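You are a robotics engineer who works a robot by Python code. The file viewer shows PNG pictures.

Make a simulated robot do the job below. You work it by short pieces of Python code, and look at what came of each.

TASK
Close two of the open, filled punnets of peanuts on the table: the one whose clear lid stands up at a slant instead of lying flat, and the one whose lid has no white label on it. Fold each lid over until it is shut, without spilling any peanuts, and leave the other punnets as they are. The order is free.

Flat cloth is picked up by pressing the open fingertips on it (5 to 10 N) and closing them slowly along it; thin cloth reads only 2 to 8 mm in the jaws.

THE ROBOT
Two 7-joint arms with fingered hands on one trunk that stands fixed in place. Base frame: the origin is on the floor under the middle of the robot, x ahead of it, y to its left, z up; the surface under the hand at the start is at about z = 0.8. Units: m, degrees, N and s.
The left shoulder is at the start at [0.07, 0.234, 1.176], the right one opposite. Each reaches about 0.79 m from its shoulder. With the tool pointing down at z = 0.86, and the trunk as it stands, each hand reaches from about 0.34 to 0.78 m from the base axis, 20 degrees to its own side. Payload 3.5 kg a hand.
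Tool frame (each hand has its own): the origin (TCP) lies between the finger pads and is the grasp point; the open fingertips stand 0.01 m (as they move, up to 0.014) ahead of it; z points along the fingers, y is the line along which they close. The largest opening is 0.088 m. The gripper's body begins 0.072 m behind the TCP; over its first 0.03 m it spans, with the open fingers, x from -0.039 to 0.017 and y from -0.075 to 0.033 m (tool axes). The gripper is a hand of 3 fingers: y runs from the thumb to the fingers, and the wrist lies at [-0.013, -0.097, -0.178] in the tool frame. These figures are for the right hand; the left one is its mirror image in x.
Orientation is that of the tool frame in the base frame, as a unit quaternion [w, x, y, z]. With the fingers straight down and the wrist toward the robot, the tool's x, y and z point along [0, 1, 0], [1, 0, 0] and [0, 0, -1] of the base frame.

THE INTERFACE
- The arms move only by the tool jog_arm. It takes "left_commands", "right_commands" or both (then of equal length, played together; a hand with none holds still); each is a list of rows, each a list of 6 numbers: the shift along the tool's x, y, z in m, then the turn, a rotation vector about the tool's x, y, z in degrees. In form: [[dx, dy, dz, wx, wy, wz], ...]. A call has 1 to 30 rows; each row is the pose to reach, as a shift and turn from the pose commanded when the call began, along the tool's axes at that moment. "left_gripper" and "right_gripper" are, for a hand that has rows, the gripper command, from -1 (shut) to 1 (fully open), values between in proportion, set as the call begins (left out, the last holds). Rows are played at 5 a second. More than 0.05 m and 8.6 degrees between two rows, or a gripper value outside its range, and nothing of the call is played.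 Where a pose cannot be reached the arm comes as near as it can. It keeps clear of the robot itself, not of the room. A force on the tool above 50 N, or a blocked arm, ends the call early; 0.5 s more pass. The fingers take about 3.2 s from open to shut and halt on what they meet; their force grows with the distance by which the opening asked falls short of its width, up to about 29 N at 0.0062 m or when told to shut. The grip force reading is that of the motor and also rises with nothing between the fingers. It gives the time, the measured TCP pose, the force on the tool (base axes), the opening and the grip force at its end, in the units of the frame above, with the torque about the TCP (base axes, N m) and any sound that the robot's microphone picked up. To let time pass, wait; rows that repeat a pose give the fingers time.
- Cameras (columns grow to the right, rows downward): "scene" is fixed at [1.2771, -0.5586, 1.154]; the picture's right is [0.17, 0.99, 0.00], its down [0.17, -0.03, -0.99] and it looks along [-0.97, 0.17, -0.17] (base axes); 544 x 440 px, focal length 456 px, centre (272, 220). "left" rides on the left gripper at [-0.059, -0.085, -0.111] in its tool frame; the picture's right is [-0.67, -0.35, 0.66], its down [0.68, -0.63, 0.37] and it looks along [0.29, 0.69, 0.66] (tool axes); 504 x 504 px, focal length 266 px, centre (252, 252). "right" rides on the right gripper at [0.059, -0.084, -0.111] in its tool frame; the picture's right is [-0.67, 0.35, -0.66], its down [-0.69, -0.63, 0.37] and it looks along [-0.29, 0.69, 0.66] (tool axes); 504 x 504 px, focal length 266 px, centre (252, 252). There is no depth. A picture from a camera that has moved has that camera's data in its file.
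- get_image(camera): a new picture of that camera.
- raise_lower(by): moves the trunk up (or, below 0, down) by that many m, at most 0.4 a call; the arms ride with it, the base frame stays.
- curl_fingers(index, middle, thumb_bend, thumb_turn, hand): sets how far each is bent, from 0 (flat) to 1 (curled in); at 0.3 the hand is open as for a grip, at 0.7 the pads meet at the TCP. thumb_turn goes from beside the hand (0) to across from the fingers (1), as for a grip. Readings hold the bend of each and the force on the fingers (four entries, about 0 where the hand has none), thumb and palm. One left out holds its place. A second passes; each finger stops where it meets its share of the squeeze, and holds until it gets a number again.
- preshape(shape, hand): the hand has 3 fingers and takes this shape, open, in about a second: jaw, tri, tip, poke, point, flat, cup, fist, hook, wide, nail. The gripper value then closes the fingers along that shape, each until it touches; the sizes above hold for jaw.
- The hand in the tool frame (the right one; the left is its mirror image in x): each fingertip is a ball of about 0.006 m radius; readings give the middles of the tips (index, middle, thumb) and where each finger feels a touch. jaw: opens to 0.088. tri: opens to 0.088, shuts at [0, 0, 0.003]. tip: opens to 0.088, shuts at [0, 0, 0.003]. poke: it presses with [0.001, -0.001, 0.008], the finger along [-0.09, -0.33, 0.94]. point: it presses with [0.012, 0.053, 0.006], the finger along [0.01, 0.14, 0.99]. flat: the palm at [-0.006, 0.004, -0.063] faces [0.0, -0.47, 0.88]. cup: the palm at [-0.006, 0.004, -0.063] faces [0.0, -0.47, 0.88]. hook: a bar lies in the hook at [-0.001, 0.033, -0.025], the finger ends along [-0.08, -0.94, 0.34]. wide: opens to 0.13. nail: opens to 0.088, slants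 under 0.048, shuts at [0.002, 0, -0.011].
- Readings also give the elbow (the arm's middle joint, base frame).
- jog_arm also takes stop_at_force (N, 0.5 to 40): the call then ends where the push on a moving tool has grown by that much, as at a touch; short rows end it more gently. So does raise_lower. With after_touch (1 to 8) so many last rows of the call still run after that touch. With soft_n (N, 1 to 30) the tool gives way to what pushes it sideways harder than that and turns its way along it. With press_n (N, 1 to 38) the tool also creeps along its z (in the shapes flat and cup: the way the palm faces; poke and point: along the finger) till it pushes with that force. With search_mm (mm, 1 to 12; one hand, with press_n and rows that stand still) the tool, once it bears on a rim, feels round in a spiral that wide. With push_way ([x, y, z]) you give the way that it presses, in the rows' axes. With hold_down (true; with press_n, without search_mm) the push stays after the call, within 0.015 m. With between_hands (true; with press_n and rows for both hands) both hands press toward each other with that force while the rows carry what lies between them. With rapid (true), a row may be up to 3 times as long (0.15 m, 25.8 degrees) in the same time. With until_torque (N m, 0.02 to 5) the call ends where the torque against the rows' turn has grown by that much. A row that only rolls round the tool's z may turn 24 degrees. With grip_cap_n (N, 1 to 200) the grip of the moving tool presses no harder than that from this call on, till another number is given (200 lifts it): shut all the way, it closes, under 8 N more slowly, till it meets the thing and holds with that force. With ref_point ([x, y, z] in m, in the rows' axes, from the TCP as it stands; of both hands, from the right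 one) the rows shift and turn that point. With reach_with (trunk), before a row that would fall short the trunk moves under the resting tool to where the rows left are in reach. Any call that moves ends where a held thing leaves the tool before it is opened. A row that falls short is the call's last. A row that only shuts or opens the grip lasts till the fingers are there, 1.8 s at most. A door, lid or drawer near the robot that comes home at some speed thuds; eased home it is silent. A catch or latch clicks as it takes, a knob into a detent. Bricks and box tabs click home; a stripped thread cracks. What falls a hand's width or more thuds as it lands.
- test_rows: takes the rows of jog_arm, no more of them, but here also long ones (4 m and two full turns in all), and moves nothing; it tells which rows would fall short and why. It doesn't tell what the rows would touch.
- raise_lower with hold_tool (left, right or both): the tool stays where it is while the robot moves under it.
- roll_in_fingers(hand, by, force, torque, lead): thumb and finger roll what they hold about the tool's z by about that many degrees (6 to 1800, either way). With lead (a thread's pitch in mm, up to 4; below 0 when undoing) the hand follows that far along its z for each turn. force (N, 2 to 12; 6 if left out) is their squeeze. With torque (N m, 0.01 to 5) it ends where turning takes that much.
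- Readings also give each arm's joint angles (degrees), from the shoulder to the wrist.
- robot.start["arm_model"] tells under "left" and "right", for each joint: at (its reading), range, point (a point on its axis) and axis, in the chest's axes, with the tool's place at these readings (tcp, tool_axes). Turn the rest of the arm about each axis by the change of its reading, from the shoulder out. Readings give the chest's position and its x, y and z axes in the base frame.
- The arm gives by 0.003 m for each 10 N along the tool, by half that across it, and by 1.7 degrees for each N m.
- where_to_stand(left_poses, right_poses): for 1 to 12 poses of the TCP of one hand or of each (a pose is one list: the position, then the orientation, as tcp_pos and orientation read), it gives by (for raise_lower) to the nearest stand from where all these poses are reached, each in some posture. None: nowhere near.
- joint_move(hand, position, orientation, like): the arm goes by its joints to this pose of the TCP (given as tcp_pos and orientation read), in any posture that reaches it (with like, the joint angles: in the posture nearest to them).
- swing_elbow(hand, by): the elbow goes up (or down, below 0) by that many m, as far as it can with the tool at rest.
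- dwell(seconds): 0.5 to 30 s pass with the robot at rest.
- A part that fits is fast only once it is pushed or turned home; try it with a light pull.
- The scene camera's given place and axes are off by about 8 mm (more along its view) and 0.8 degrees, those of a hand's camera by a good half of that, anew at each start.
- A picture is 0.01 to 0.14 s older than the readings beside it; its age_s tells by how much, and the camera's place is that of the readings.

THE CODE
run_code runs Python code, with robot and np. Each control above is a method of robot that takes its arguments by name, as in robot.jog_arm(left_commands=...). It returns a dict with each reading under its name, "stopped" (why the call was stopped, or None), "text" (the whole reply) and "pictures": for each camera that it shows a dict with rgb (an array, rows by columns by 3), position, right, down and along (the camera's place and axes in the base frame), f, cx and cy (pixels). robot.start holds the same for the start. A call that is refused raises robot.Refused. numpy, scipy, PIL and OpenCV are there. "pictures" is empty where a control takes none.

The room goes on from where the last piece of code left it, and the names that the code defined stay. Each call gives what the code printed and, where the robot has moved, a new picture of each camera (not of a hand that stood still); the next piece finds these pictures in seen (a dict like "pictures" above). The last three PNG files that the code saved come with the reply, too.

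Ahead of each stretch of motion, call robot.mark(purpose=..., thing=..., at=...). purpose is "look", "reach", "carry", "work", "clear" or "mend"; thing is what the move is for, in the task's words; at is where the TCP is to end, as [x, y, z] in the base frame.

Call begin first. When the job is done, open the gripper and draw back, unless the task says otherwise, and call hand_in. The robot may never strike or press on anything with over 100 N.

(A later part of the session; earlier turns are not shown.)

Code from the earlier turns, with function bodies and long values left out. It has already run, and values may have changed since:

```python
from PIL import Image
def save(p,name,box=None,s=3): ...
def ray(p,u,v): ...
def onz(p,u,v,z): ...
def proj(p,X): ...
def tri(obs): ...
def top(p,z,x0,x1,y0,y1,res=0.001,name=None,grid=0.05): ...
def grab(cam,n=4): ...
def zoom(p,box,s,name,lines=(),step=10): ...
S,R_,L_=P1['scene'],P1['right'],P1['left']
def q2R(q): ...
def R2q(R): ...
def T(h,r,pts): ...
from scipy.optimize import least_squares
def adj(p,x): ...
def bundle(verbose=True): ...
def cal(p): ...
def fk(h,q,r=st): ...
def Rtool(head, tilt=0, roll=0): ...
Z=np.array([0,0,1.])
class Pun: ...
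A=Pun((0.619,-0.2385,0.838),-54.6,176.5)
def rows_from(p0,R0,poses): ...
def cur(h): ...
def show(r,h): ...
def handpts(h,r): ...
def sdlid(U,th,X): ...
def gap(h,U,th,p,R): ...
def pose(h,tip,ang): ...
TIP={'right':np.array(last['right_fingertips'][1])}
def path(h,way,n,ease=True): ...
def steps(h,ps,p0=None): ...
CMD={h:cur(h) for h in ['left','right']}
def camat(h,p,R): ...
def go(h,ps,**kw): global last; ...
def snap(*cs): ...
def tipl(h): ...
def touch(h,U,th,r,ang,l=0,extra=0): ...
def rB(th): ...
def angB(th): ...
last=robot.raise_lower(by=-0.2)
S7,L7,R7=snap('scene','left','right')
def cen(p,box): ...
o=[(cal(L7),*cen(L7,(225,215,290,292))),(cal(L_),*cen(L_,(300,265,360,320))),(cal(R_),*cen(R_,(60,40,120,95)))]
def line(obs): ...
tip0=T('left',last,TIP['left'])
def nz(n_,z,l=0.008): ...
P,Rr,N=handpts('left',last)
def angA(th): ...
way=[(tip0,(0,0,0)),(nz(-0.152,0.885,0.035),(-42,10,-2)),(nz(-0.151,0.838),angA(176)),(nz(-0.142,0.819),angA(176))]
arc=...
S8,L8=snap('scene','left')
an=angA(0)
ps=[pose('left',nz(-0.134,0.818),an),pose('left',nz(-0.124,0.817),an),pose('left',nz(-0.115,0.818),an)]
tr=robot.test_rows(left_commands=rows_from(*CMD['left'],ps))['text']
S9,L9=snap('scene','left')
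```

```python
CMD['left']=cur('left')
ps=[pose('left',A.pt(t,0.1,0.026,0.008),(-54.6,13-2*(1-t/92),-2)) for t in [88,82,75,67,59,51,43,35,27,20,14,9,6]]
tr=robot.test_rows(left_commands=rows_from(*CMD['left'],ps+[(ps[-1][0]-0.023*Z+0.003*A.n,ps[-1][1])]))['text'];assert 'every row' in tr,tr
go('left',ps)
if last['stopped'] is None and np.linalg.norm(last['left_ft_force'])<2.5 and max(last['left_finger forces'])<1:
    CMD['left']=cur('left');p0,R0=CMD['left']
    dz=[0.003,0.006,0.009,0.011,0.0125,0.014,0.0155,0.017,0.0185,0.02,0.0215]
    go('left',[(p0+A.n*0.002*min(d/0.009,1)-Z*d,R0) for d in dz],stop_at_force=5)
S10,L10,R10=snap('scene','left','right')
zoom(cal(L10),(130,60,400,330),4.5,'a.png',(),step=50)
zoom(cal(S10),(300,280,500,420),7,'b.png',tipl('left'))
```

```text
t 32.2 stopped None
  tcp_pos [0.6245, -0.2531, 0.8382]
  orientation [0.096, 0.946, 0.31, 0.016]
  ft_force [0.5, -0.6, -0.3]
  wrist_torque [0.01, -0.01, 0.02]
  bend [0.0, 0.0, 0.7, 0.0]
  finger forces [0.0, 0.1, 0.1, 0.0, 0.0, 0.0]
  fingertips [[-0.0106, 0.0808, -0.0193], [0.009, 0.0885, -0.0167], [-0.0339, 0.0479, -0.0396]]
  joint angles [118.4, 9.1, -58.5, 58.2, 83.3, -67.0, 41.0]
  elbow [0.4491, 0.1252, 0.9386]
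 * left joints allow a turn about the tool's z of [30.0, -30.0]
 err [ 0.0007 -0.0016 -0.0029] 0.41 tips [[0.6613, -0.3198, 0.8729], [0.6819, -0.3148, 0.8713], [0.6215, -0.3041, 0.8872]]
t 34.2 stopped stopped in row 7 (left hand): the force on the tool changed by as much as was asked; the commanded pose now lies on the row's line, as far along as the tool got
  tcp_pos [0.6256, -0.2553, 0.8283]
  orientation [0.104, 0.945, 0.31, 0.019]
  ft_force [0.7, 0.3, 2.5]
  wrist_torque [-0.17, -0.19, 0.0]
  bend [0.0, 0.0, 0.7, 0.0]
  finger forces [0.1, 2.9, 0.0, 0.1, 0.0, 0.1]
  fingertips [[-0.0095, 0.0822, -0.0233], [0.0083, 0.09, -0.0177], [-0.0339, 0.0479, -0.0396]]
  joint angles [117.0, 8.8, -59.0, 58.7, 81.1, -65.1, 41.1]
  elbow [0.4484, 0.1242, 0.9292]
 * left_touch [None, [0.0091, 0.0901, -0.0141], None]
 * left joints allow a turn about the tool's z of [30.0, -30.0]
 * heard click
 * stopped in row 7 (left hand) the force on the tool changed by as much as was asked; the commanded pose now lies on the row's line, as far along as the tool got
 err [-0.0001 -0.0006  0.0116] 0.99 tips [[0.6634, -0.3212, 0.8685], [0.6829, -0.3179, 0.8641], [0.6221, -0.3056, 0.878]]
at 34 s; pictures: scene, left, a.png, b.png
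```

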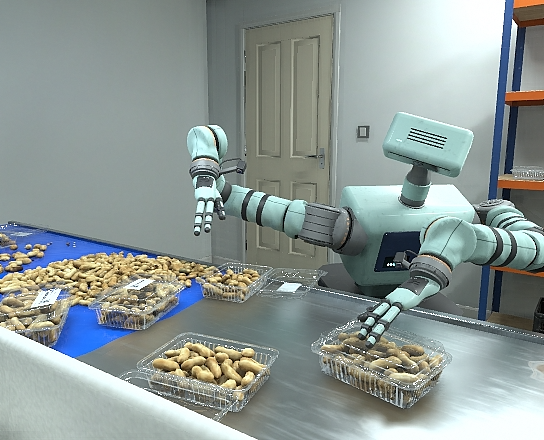

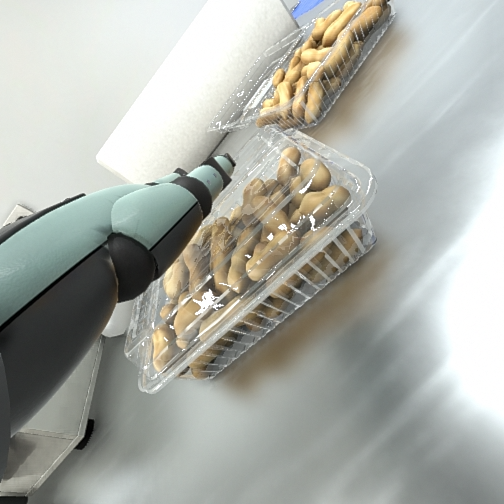

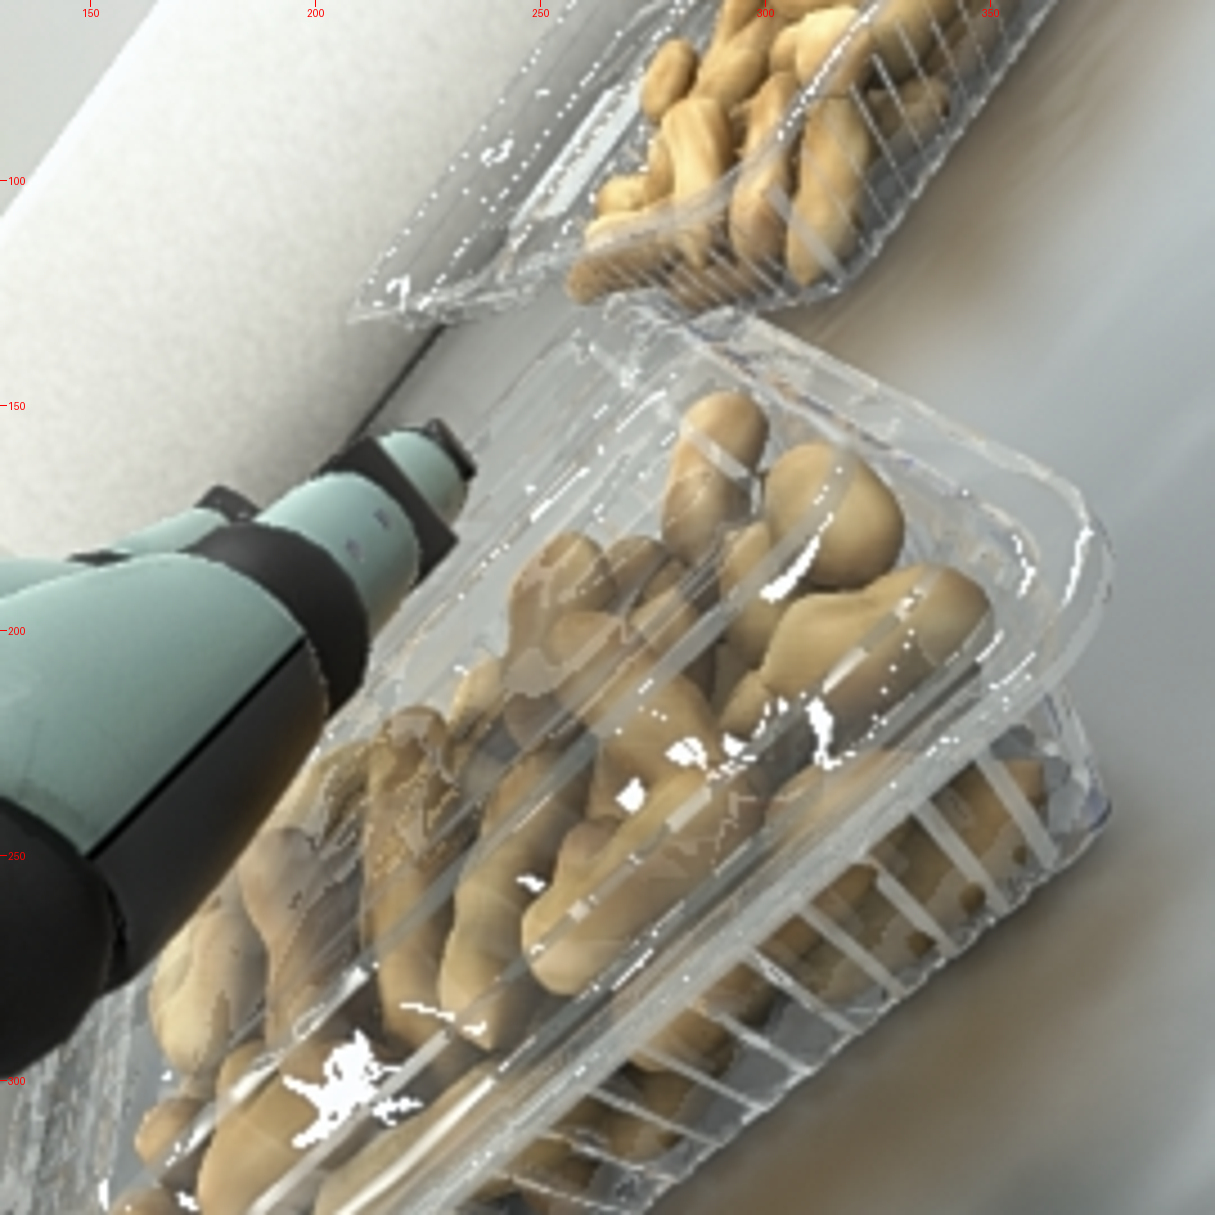

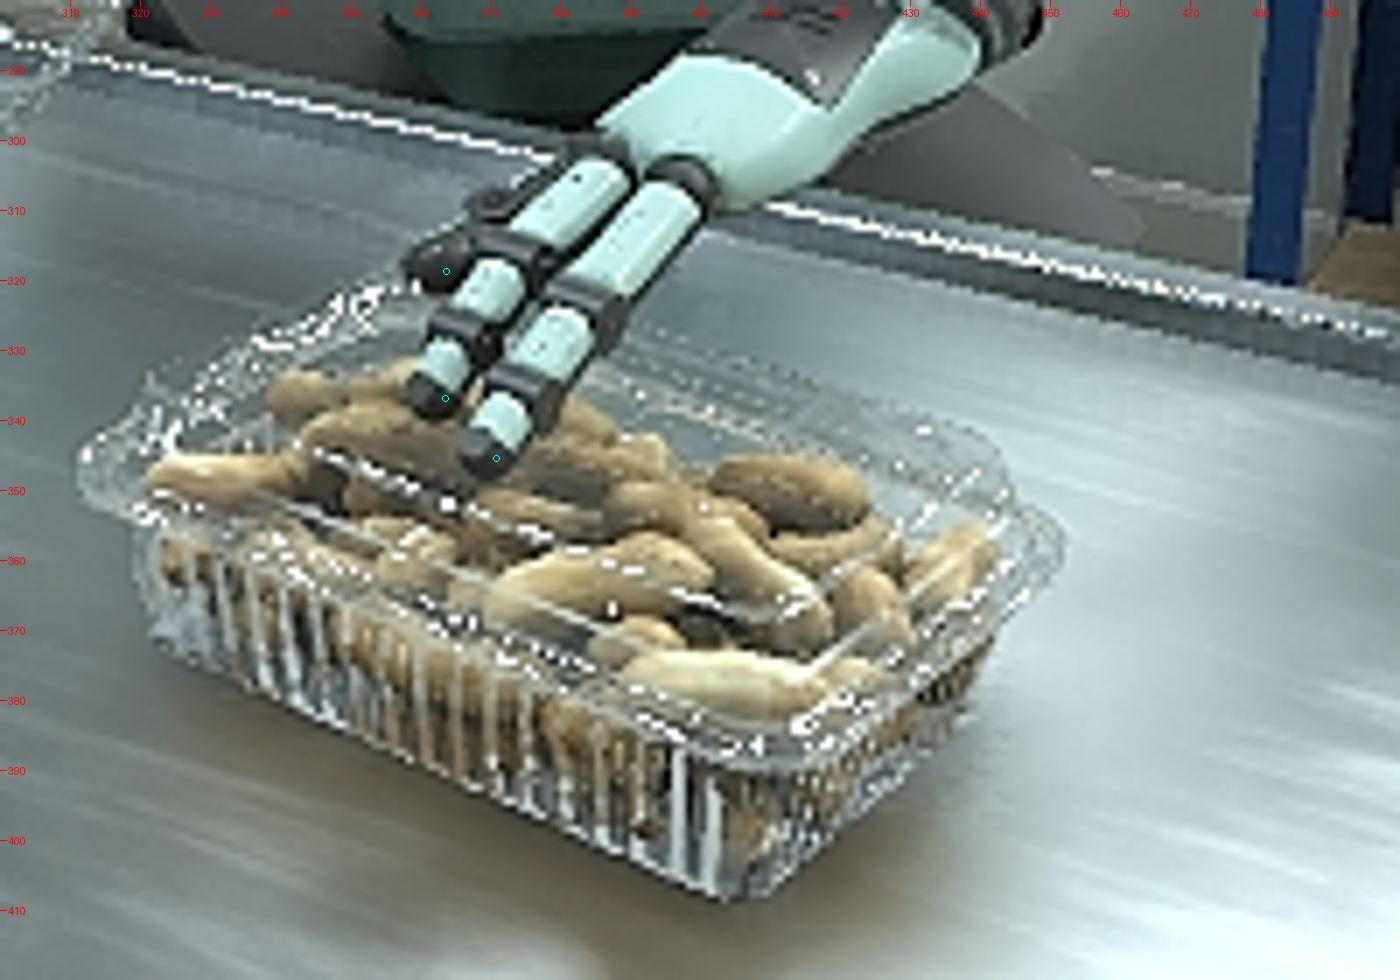

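```python
CMD['left']=cur('left');tip0=T('left',last,TIP['left'])
way=[(tip0,(-54.6,11.5,-2)),(tip0-0.025*A.n+0.055*Z,(-54,11,-2)),(tip0-0.17*A.n+0.15*Z,(-50,6,-2))]
ps=path('left',way,10);print(steps('left',ps))
tr=robot.test_rows(left_commands=rows_from(*CMD['left'],ps))['text'];assert 'every row' in tr,tr
robot.mark(purpose='clear',thing='the closed punnet with no white label',at=[float(v) for v in ps[-1][0].round(3)])
go('left',ps,left_gripper=1)
S11,L11,R11=snap('scene','left','right')
zoom(cal(S11),(300,280,500,420),7,'a.png')
im=np.vstack([S['rgb'][210:440],S11['rgb'][210:440]]);Image.fromarray(im).resize((544*3,460*3),Image.BICUBIC).save('b.png')
zoom(cal(R11),(0,0,504,504),2.5,'c.png',step=100)
```

```text
(np.float64(0.034), np.float64(1.3))
t 36.7 stopped None
  tcp_pos [0.5212, -0.1226, 0.9887]
  orientation [0.047, 0.934, 0.353, 0.004]
  ft_force [-0.5, -0.4, 0.4]
  wrist_torque [0.01, 0.0, 0.0]
  bend [0.01, 0.0, 0.7, 0.0]
  finger forces [0.1, 0.0, 0.0, 0.1, 0.0, 0.1]
  fingertips [[-0.0104, 0.0802, -0.0204], [0.0091, 0.0893, -0.0157], [-0.0339, 0.0479, -0.0396]]
  joint angles [130.8, 34.9, -53.8, 93.2, 111.4, -97.2, 72.6]
  elbow [0.4454, 0.2379, 1.0359]
 * left joints allow a turn about the tool's z of [90.0, -90.0]
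 err [ 0.0012 -0.0031  0.0015] 0.78 tips [[0.5655, -0.1876, 1.0166], [0.5863, -0.1819, 1.0122], [0.5257, -0.1774, 1.0333]]
at 37 s; pictures: scene, left, a.png, b.png, c.png
```

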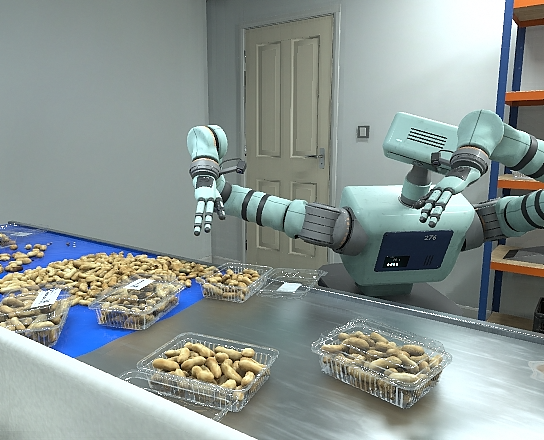

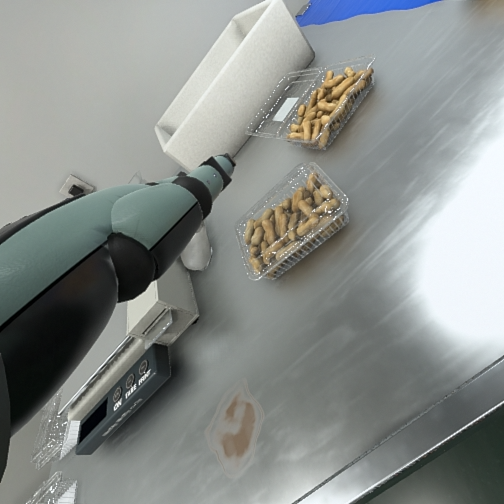

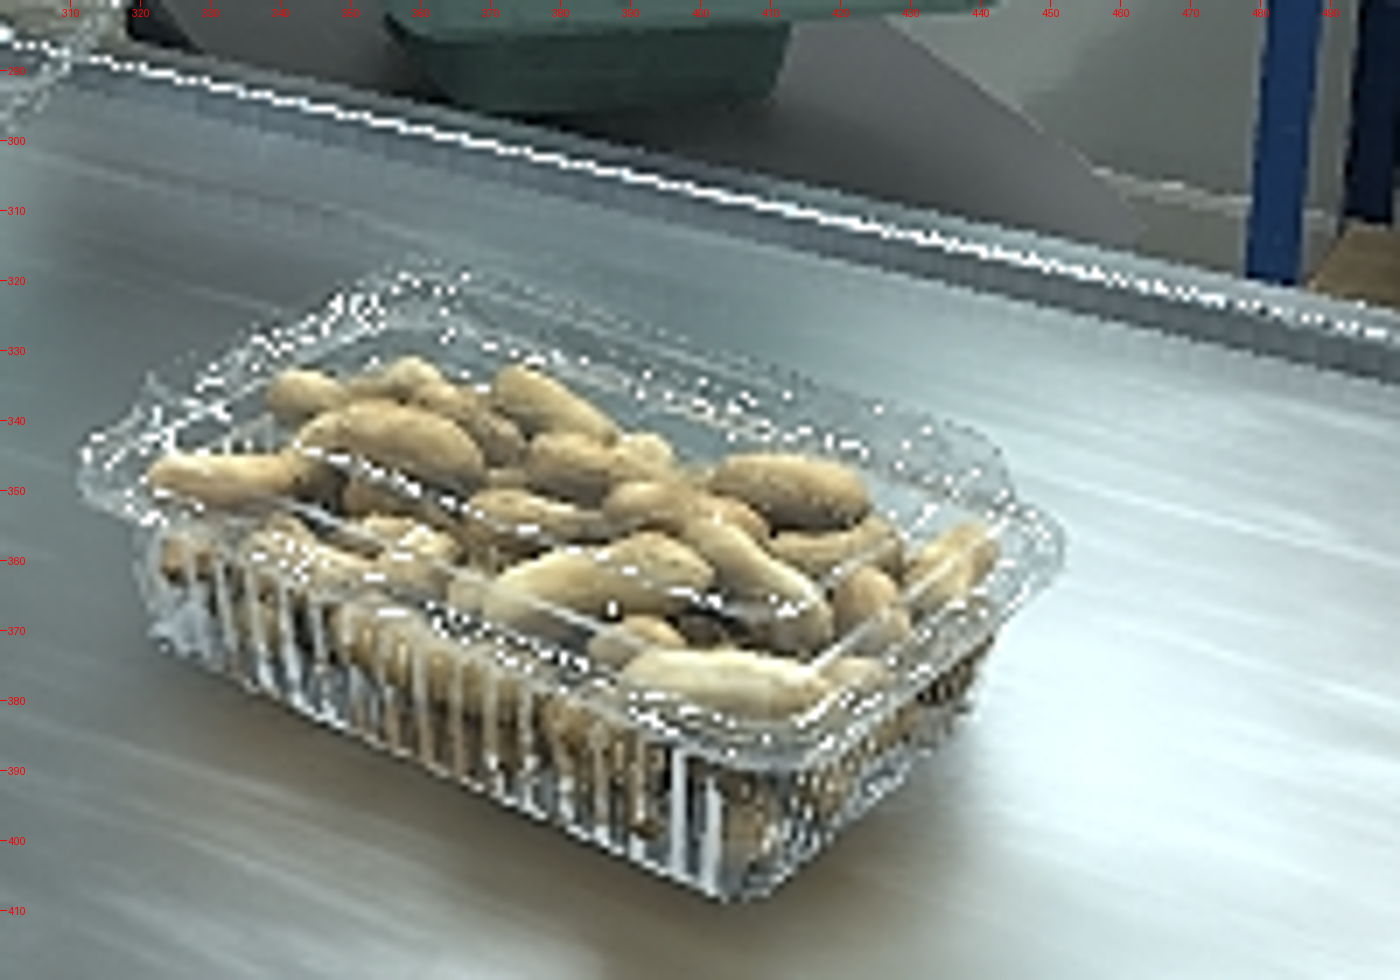

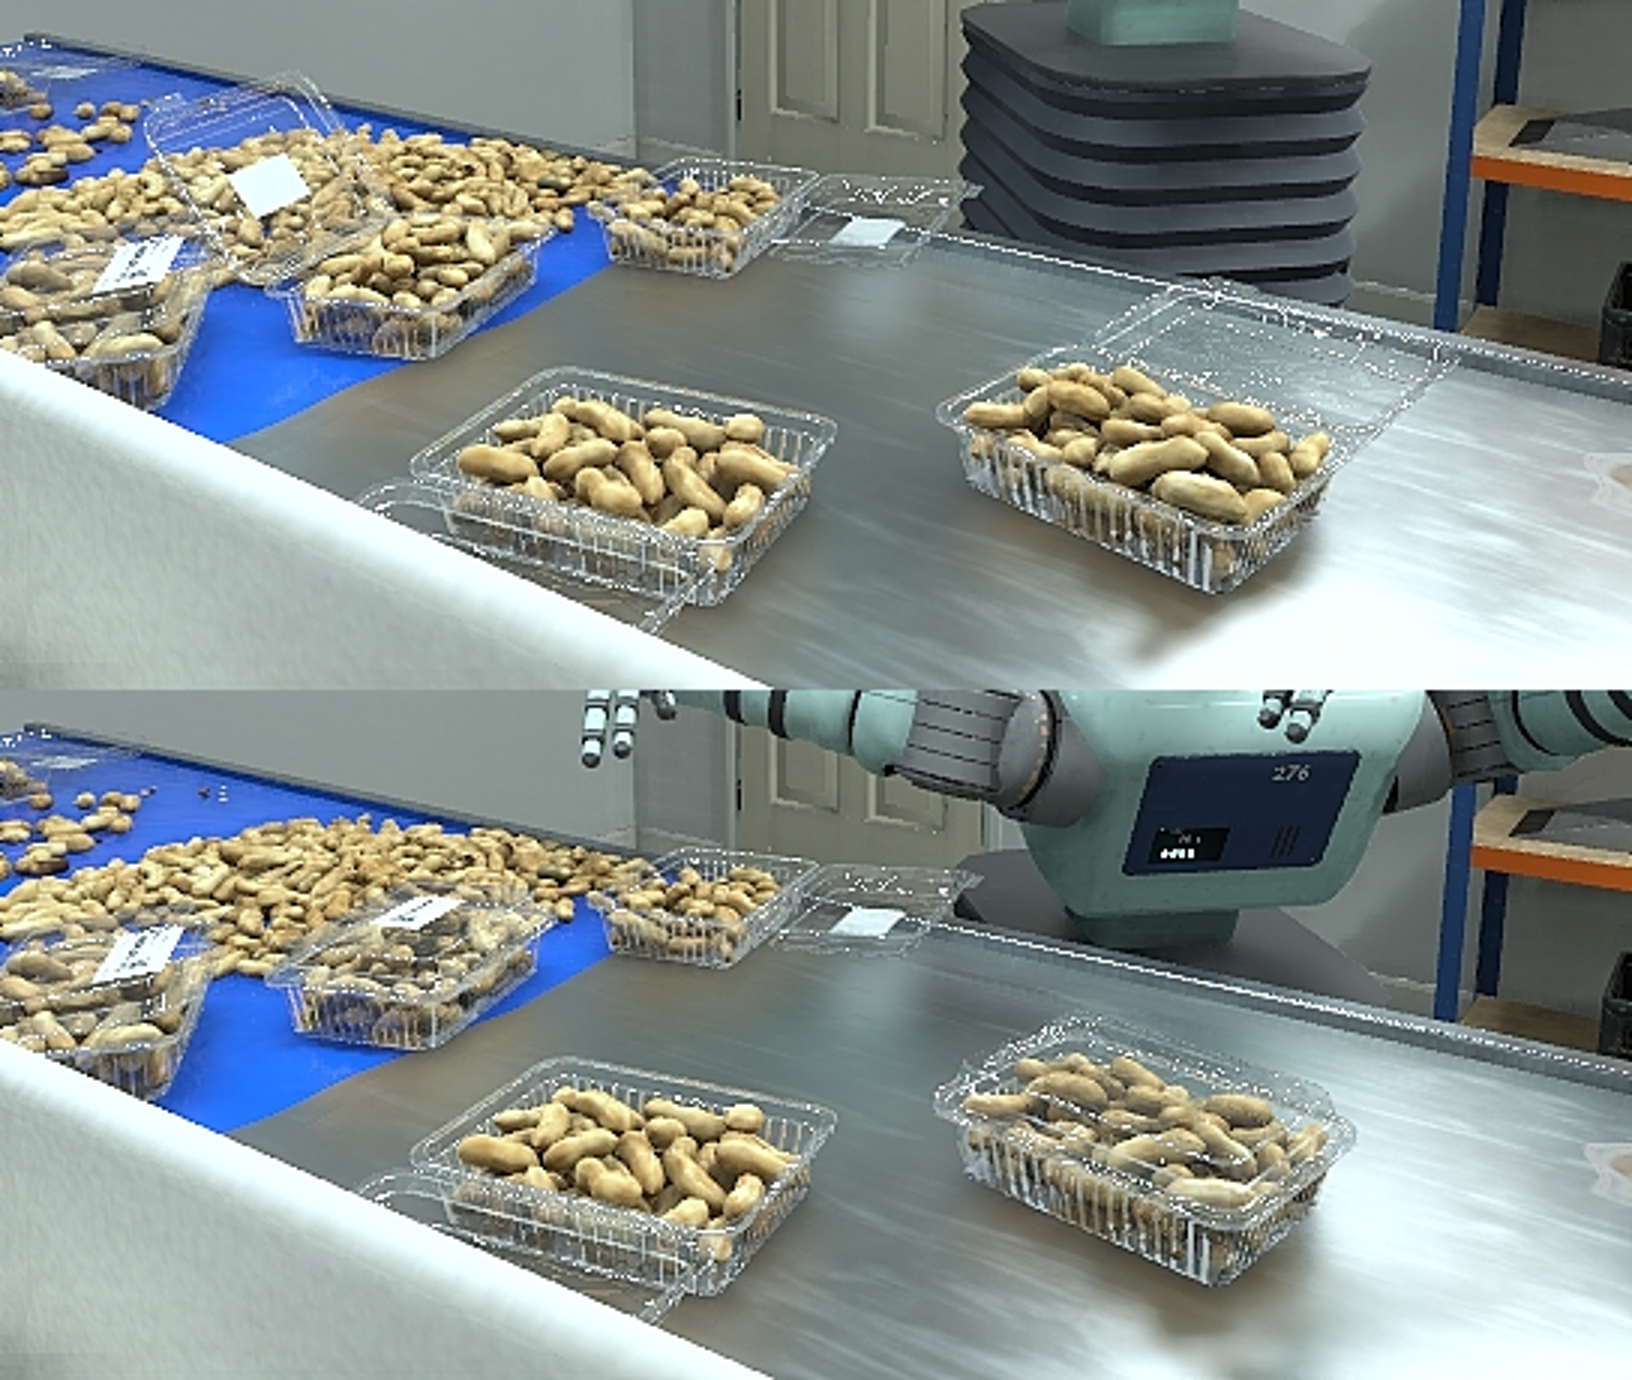

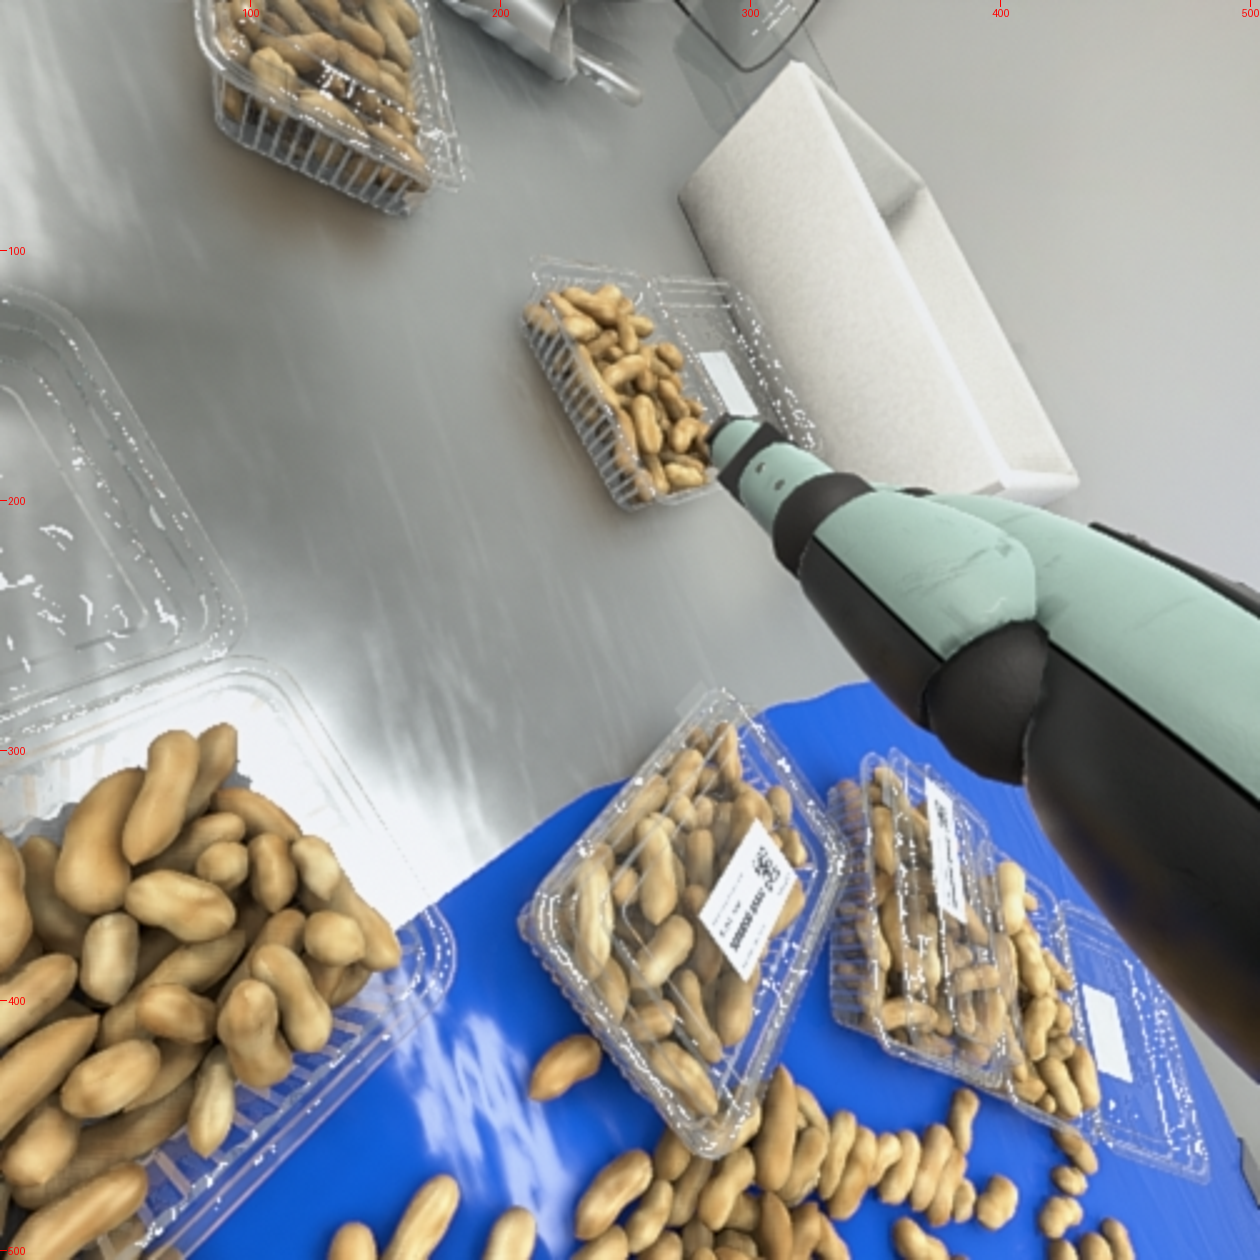

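Request:
hand_in()

```text
Handed in.
```

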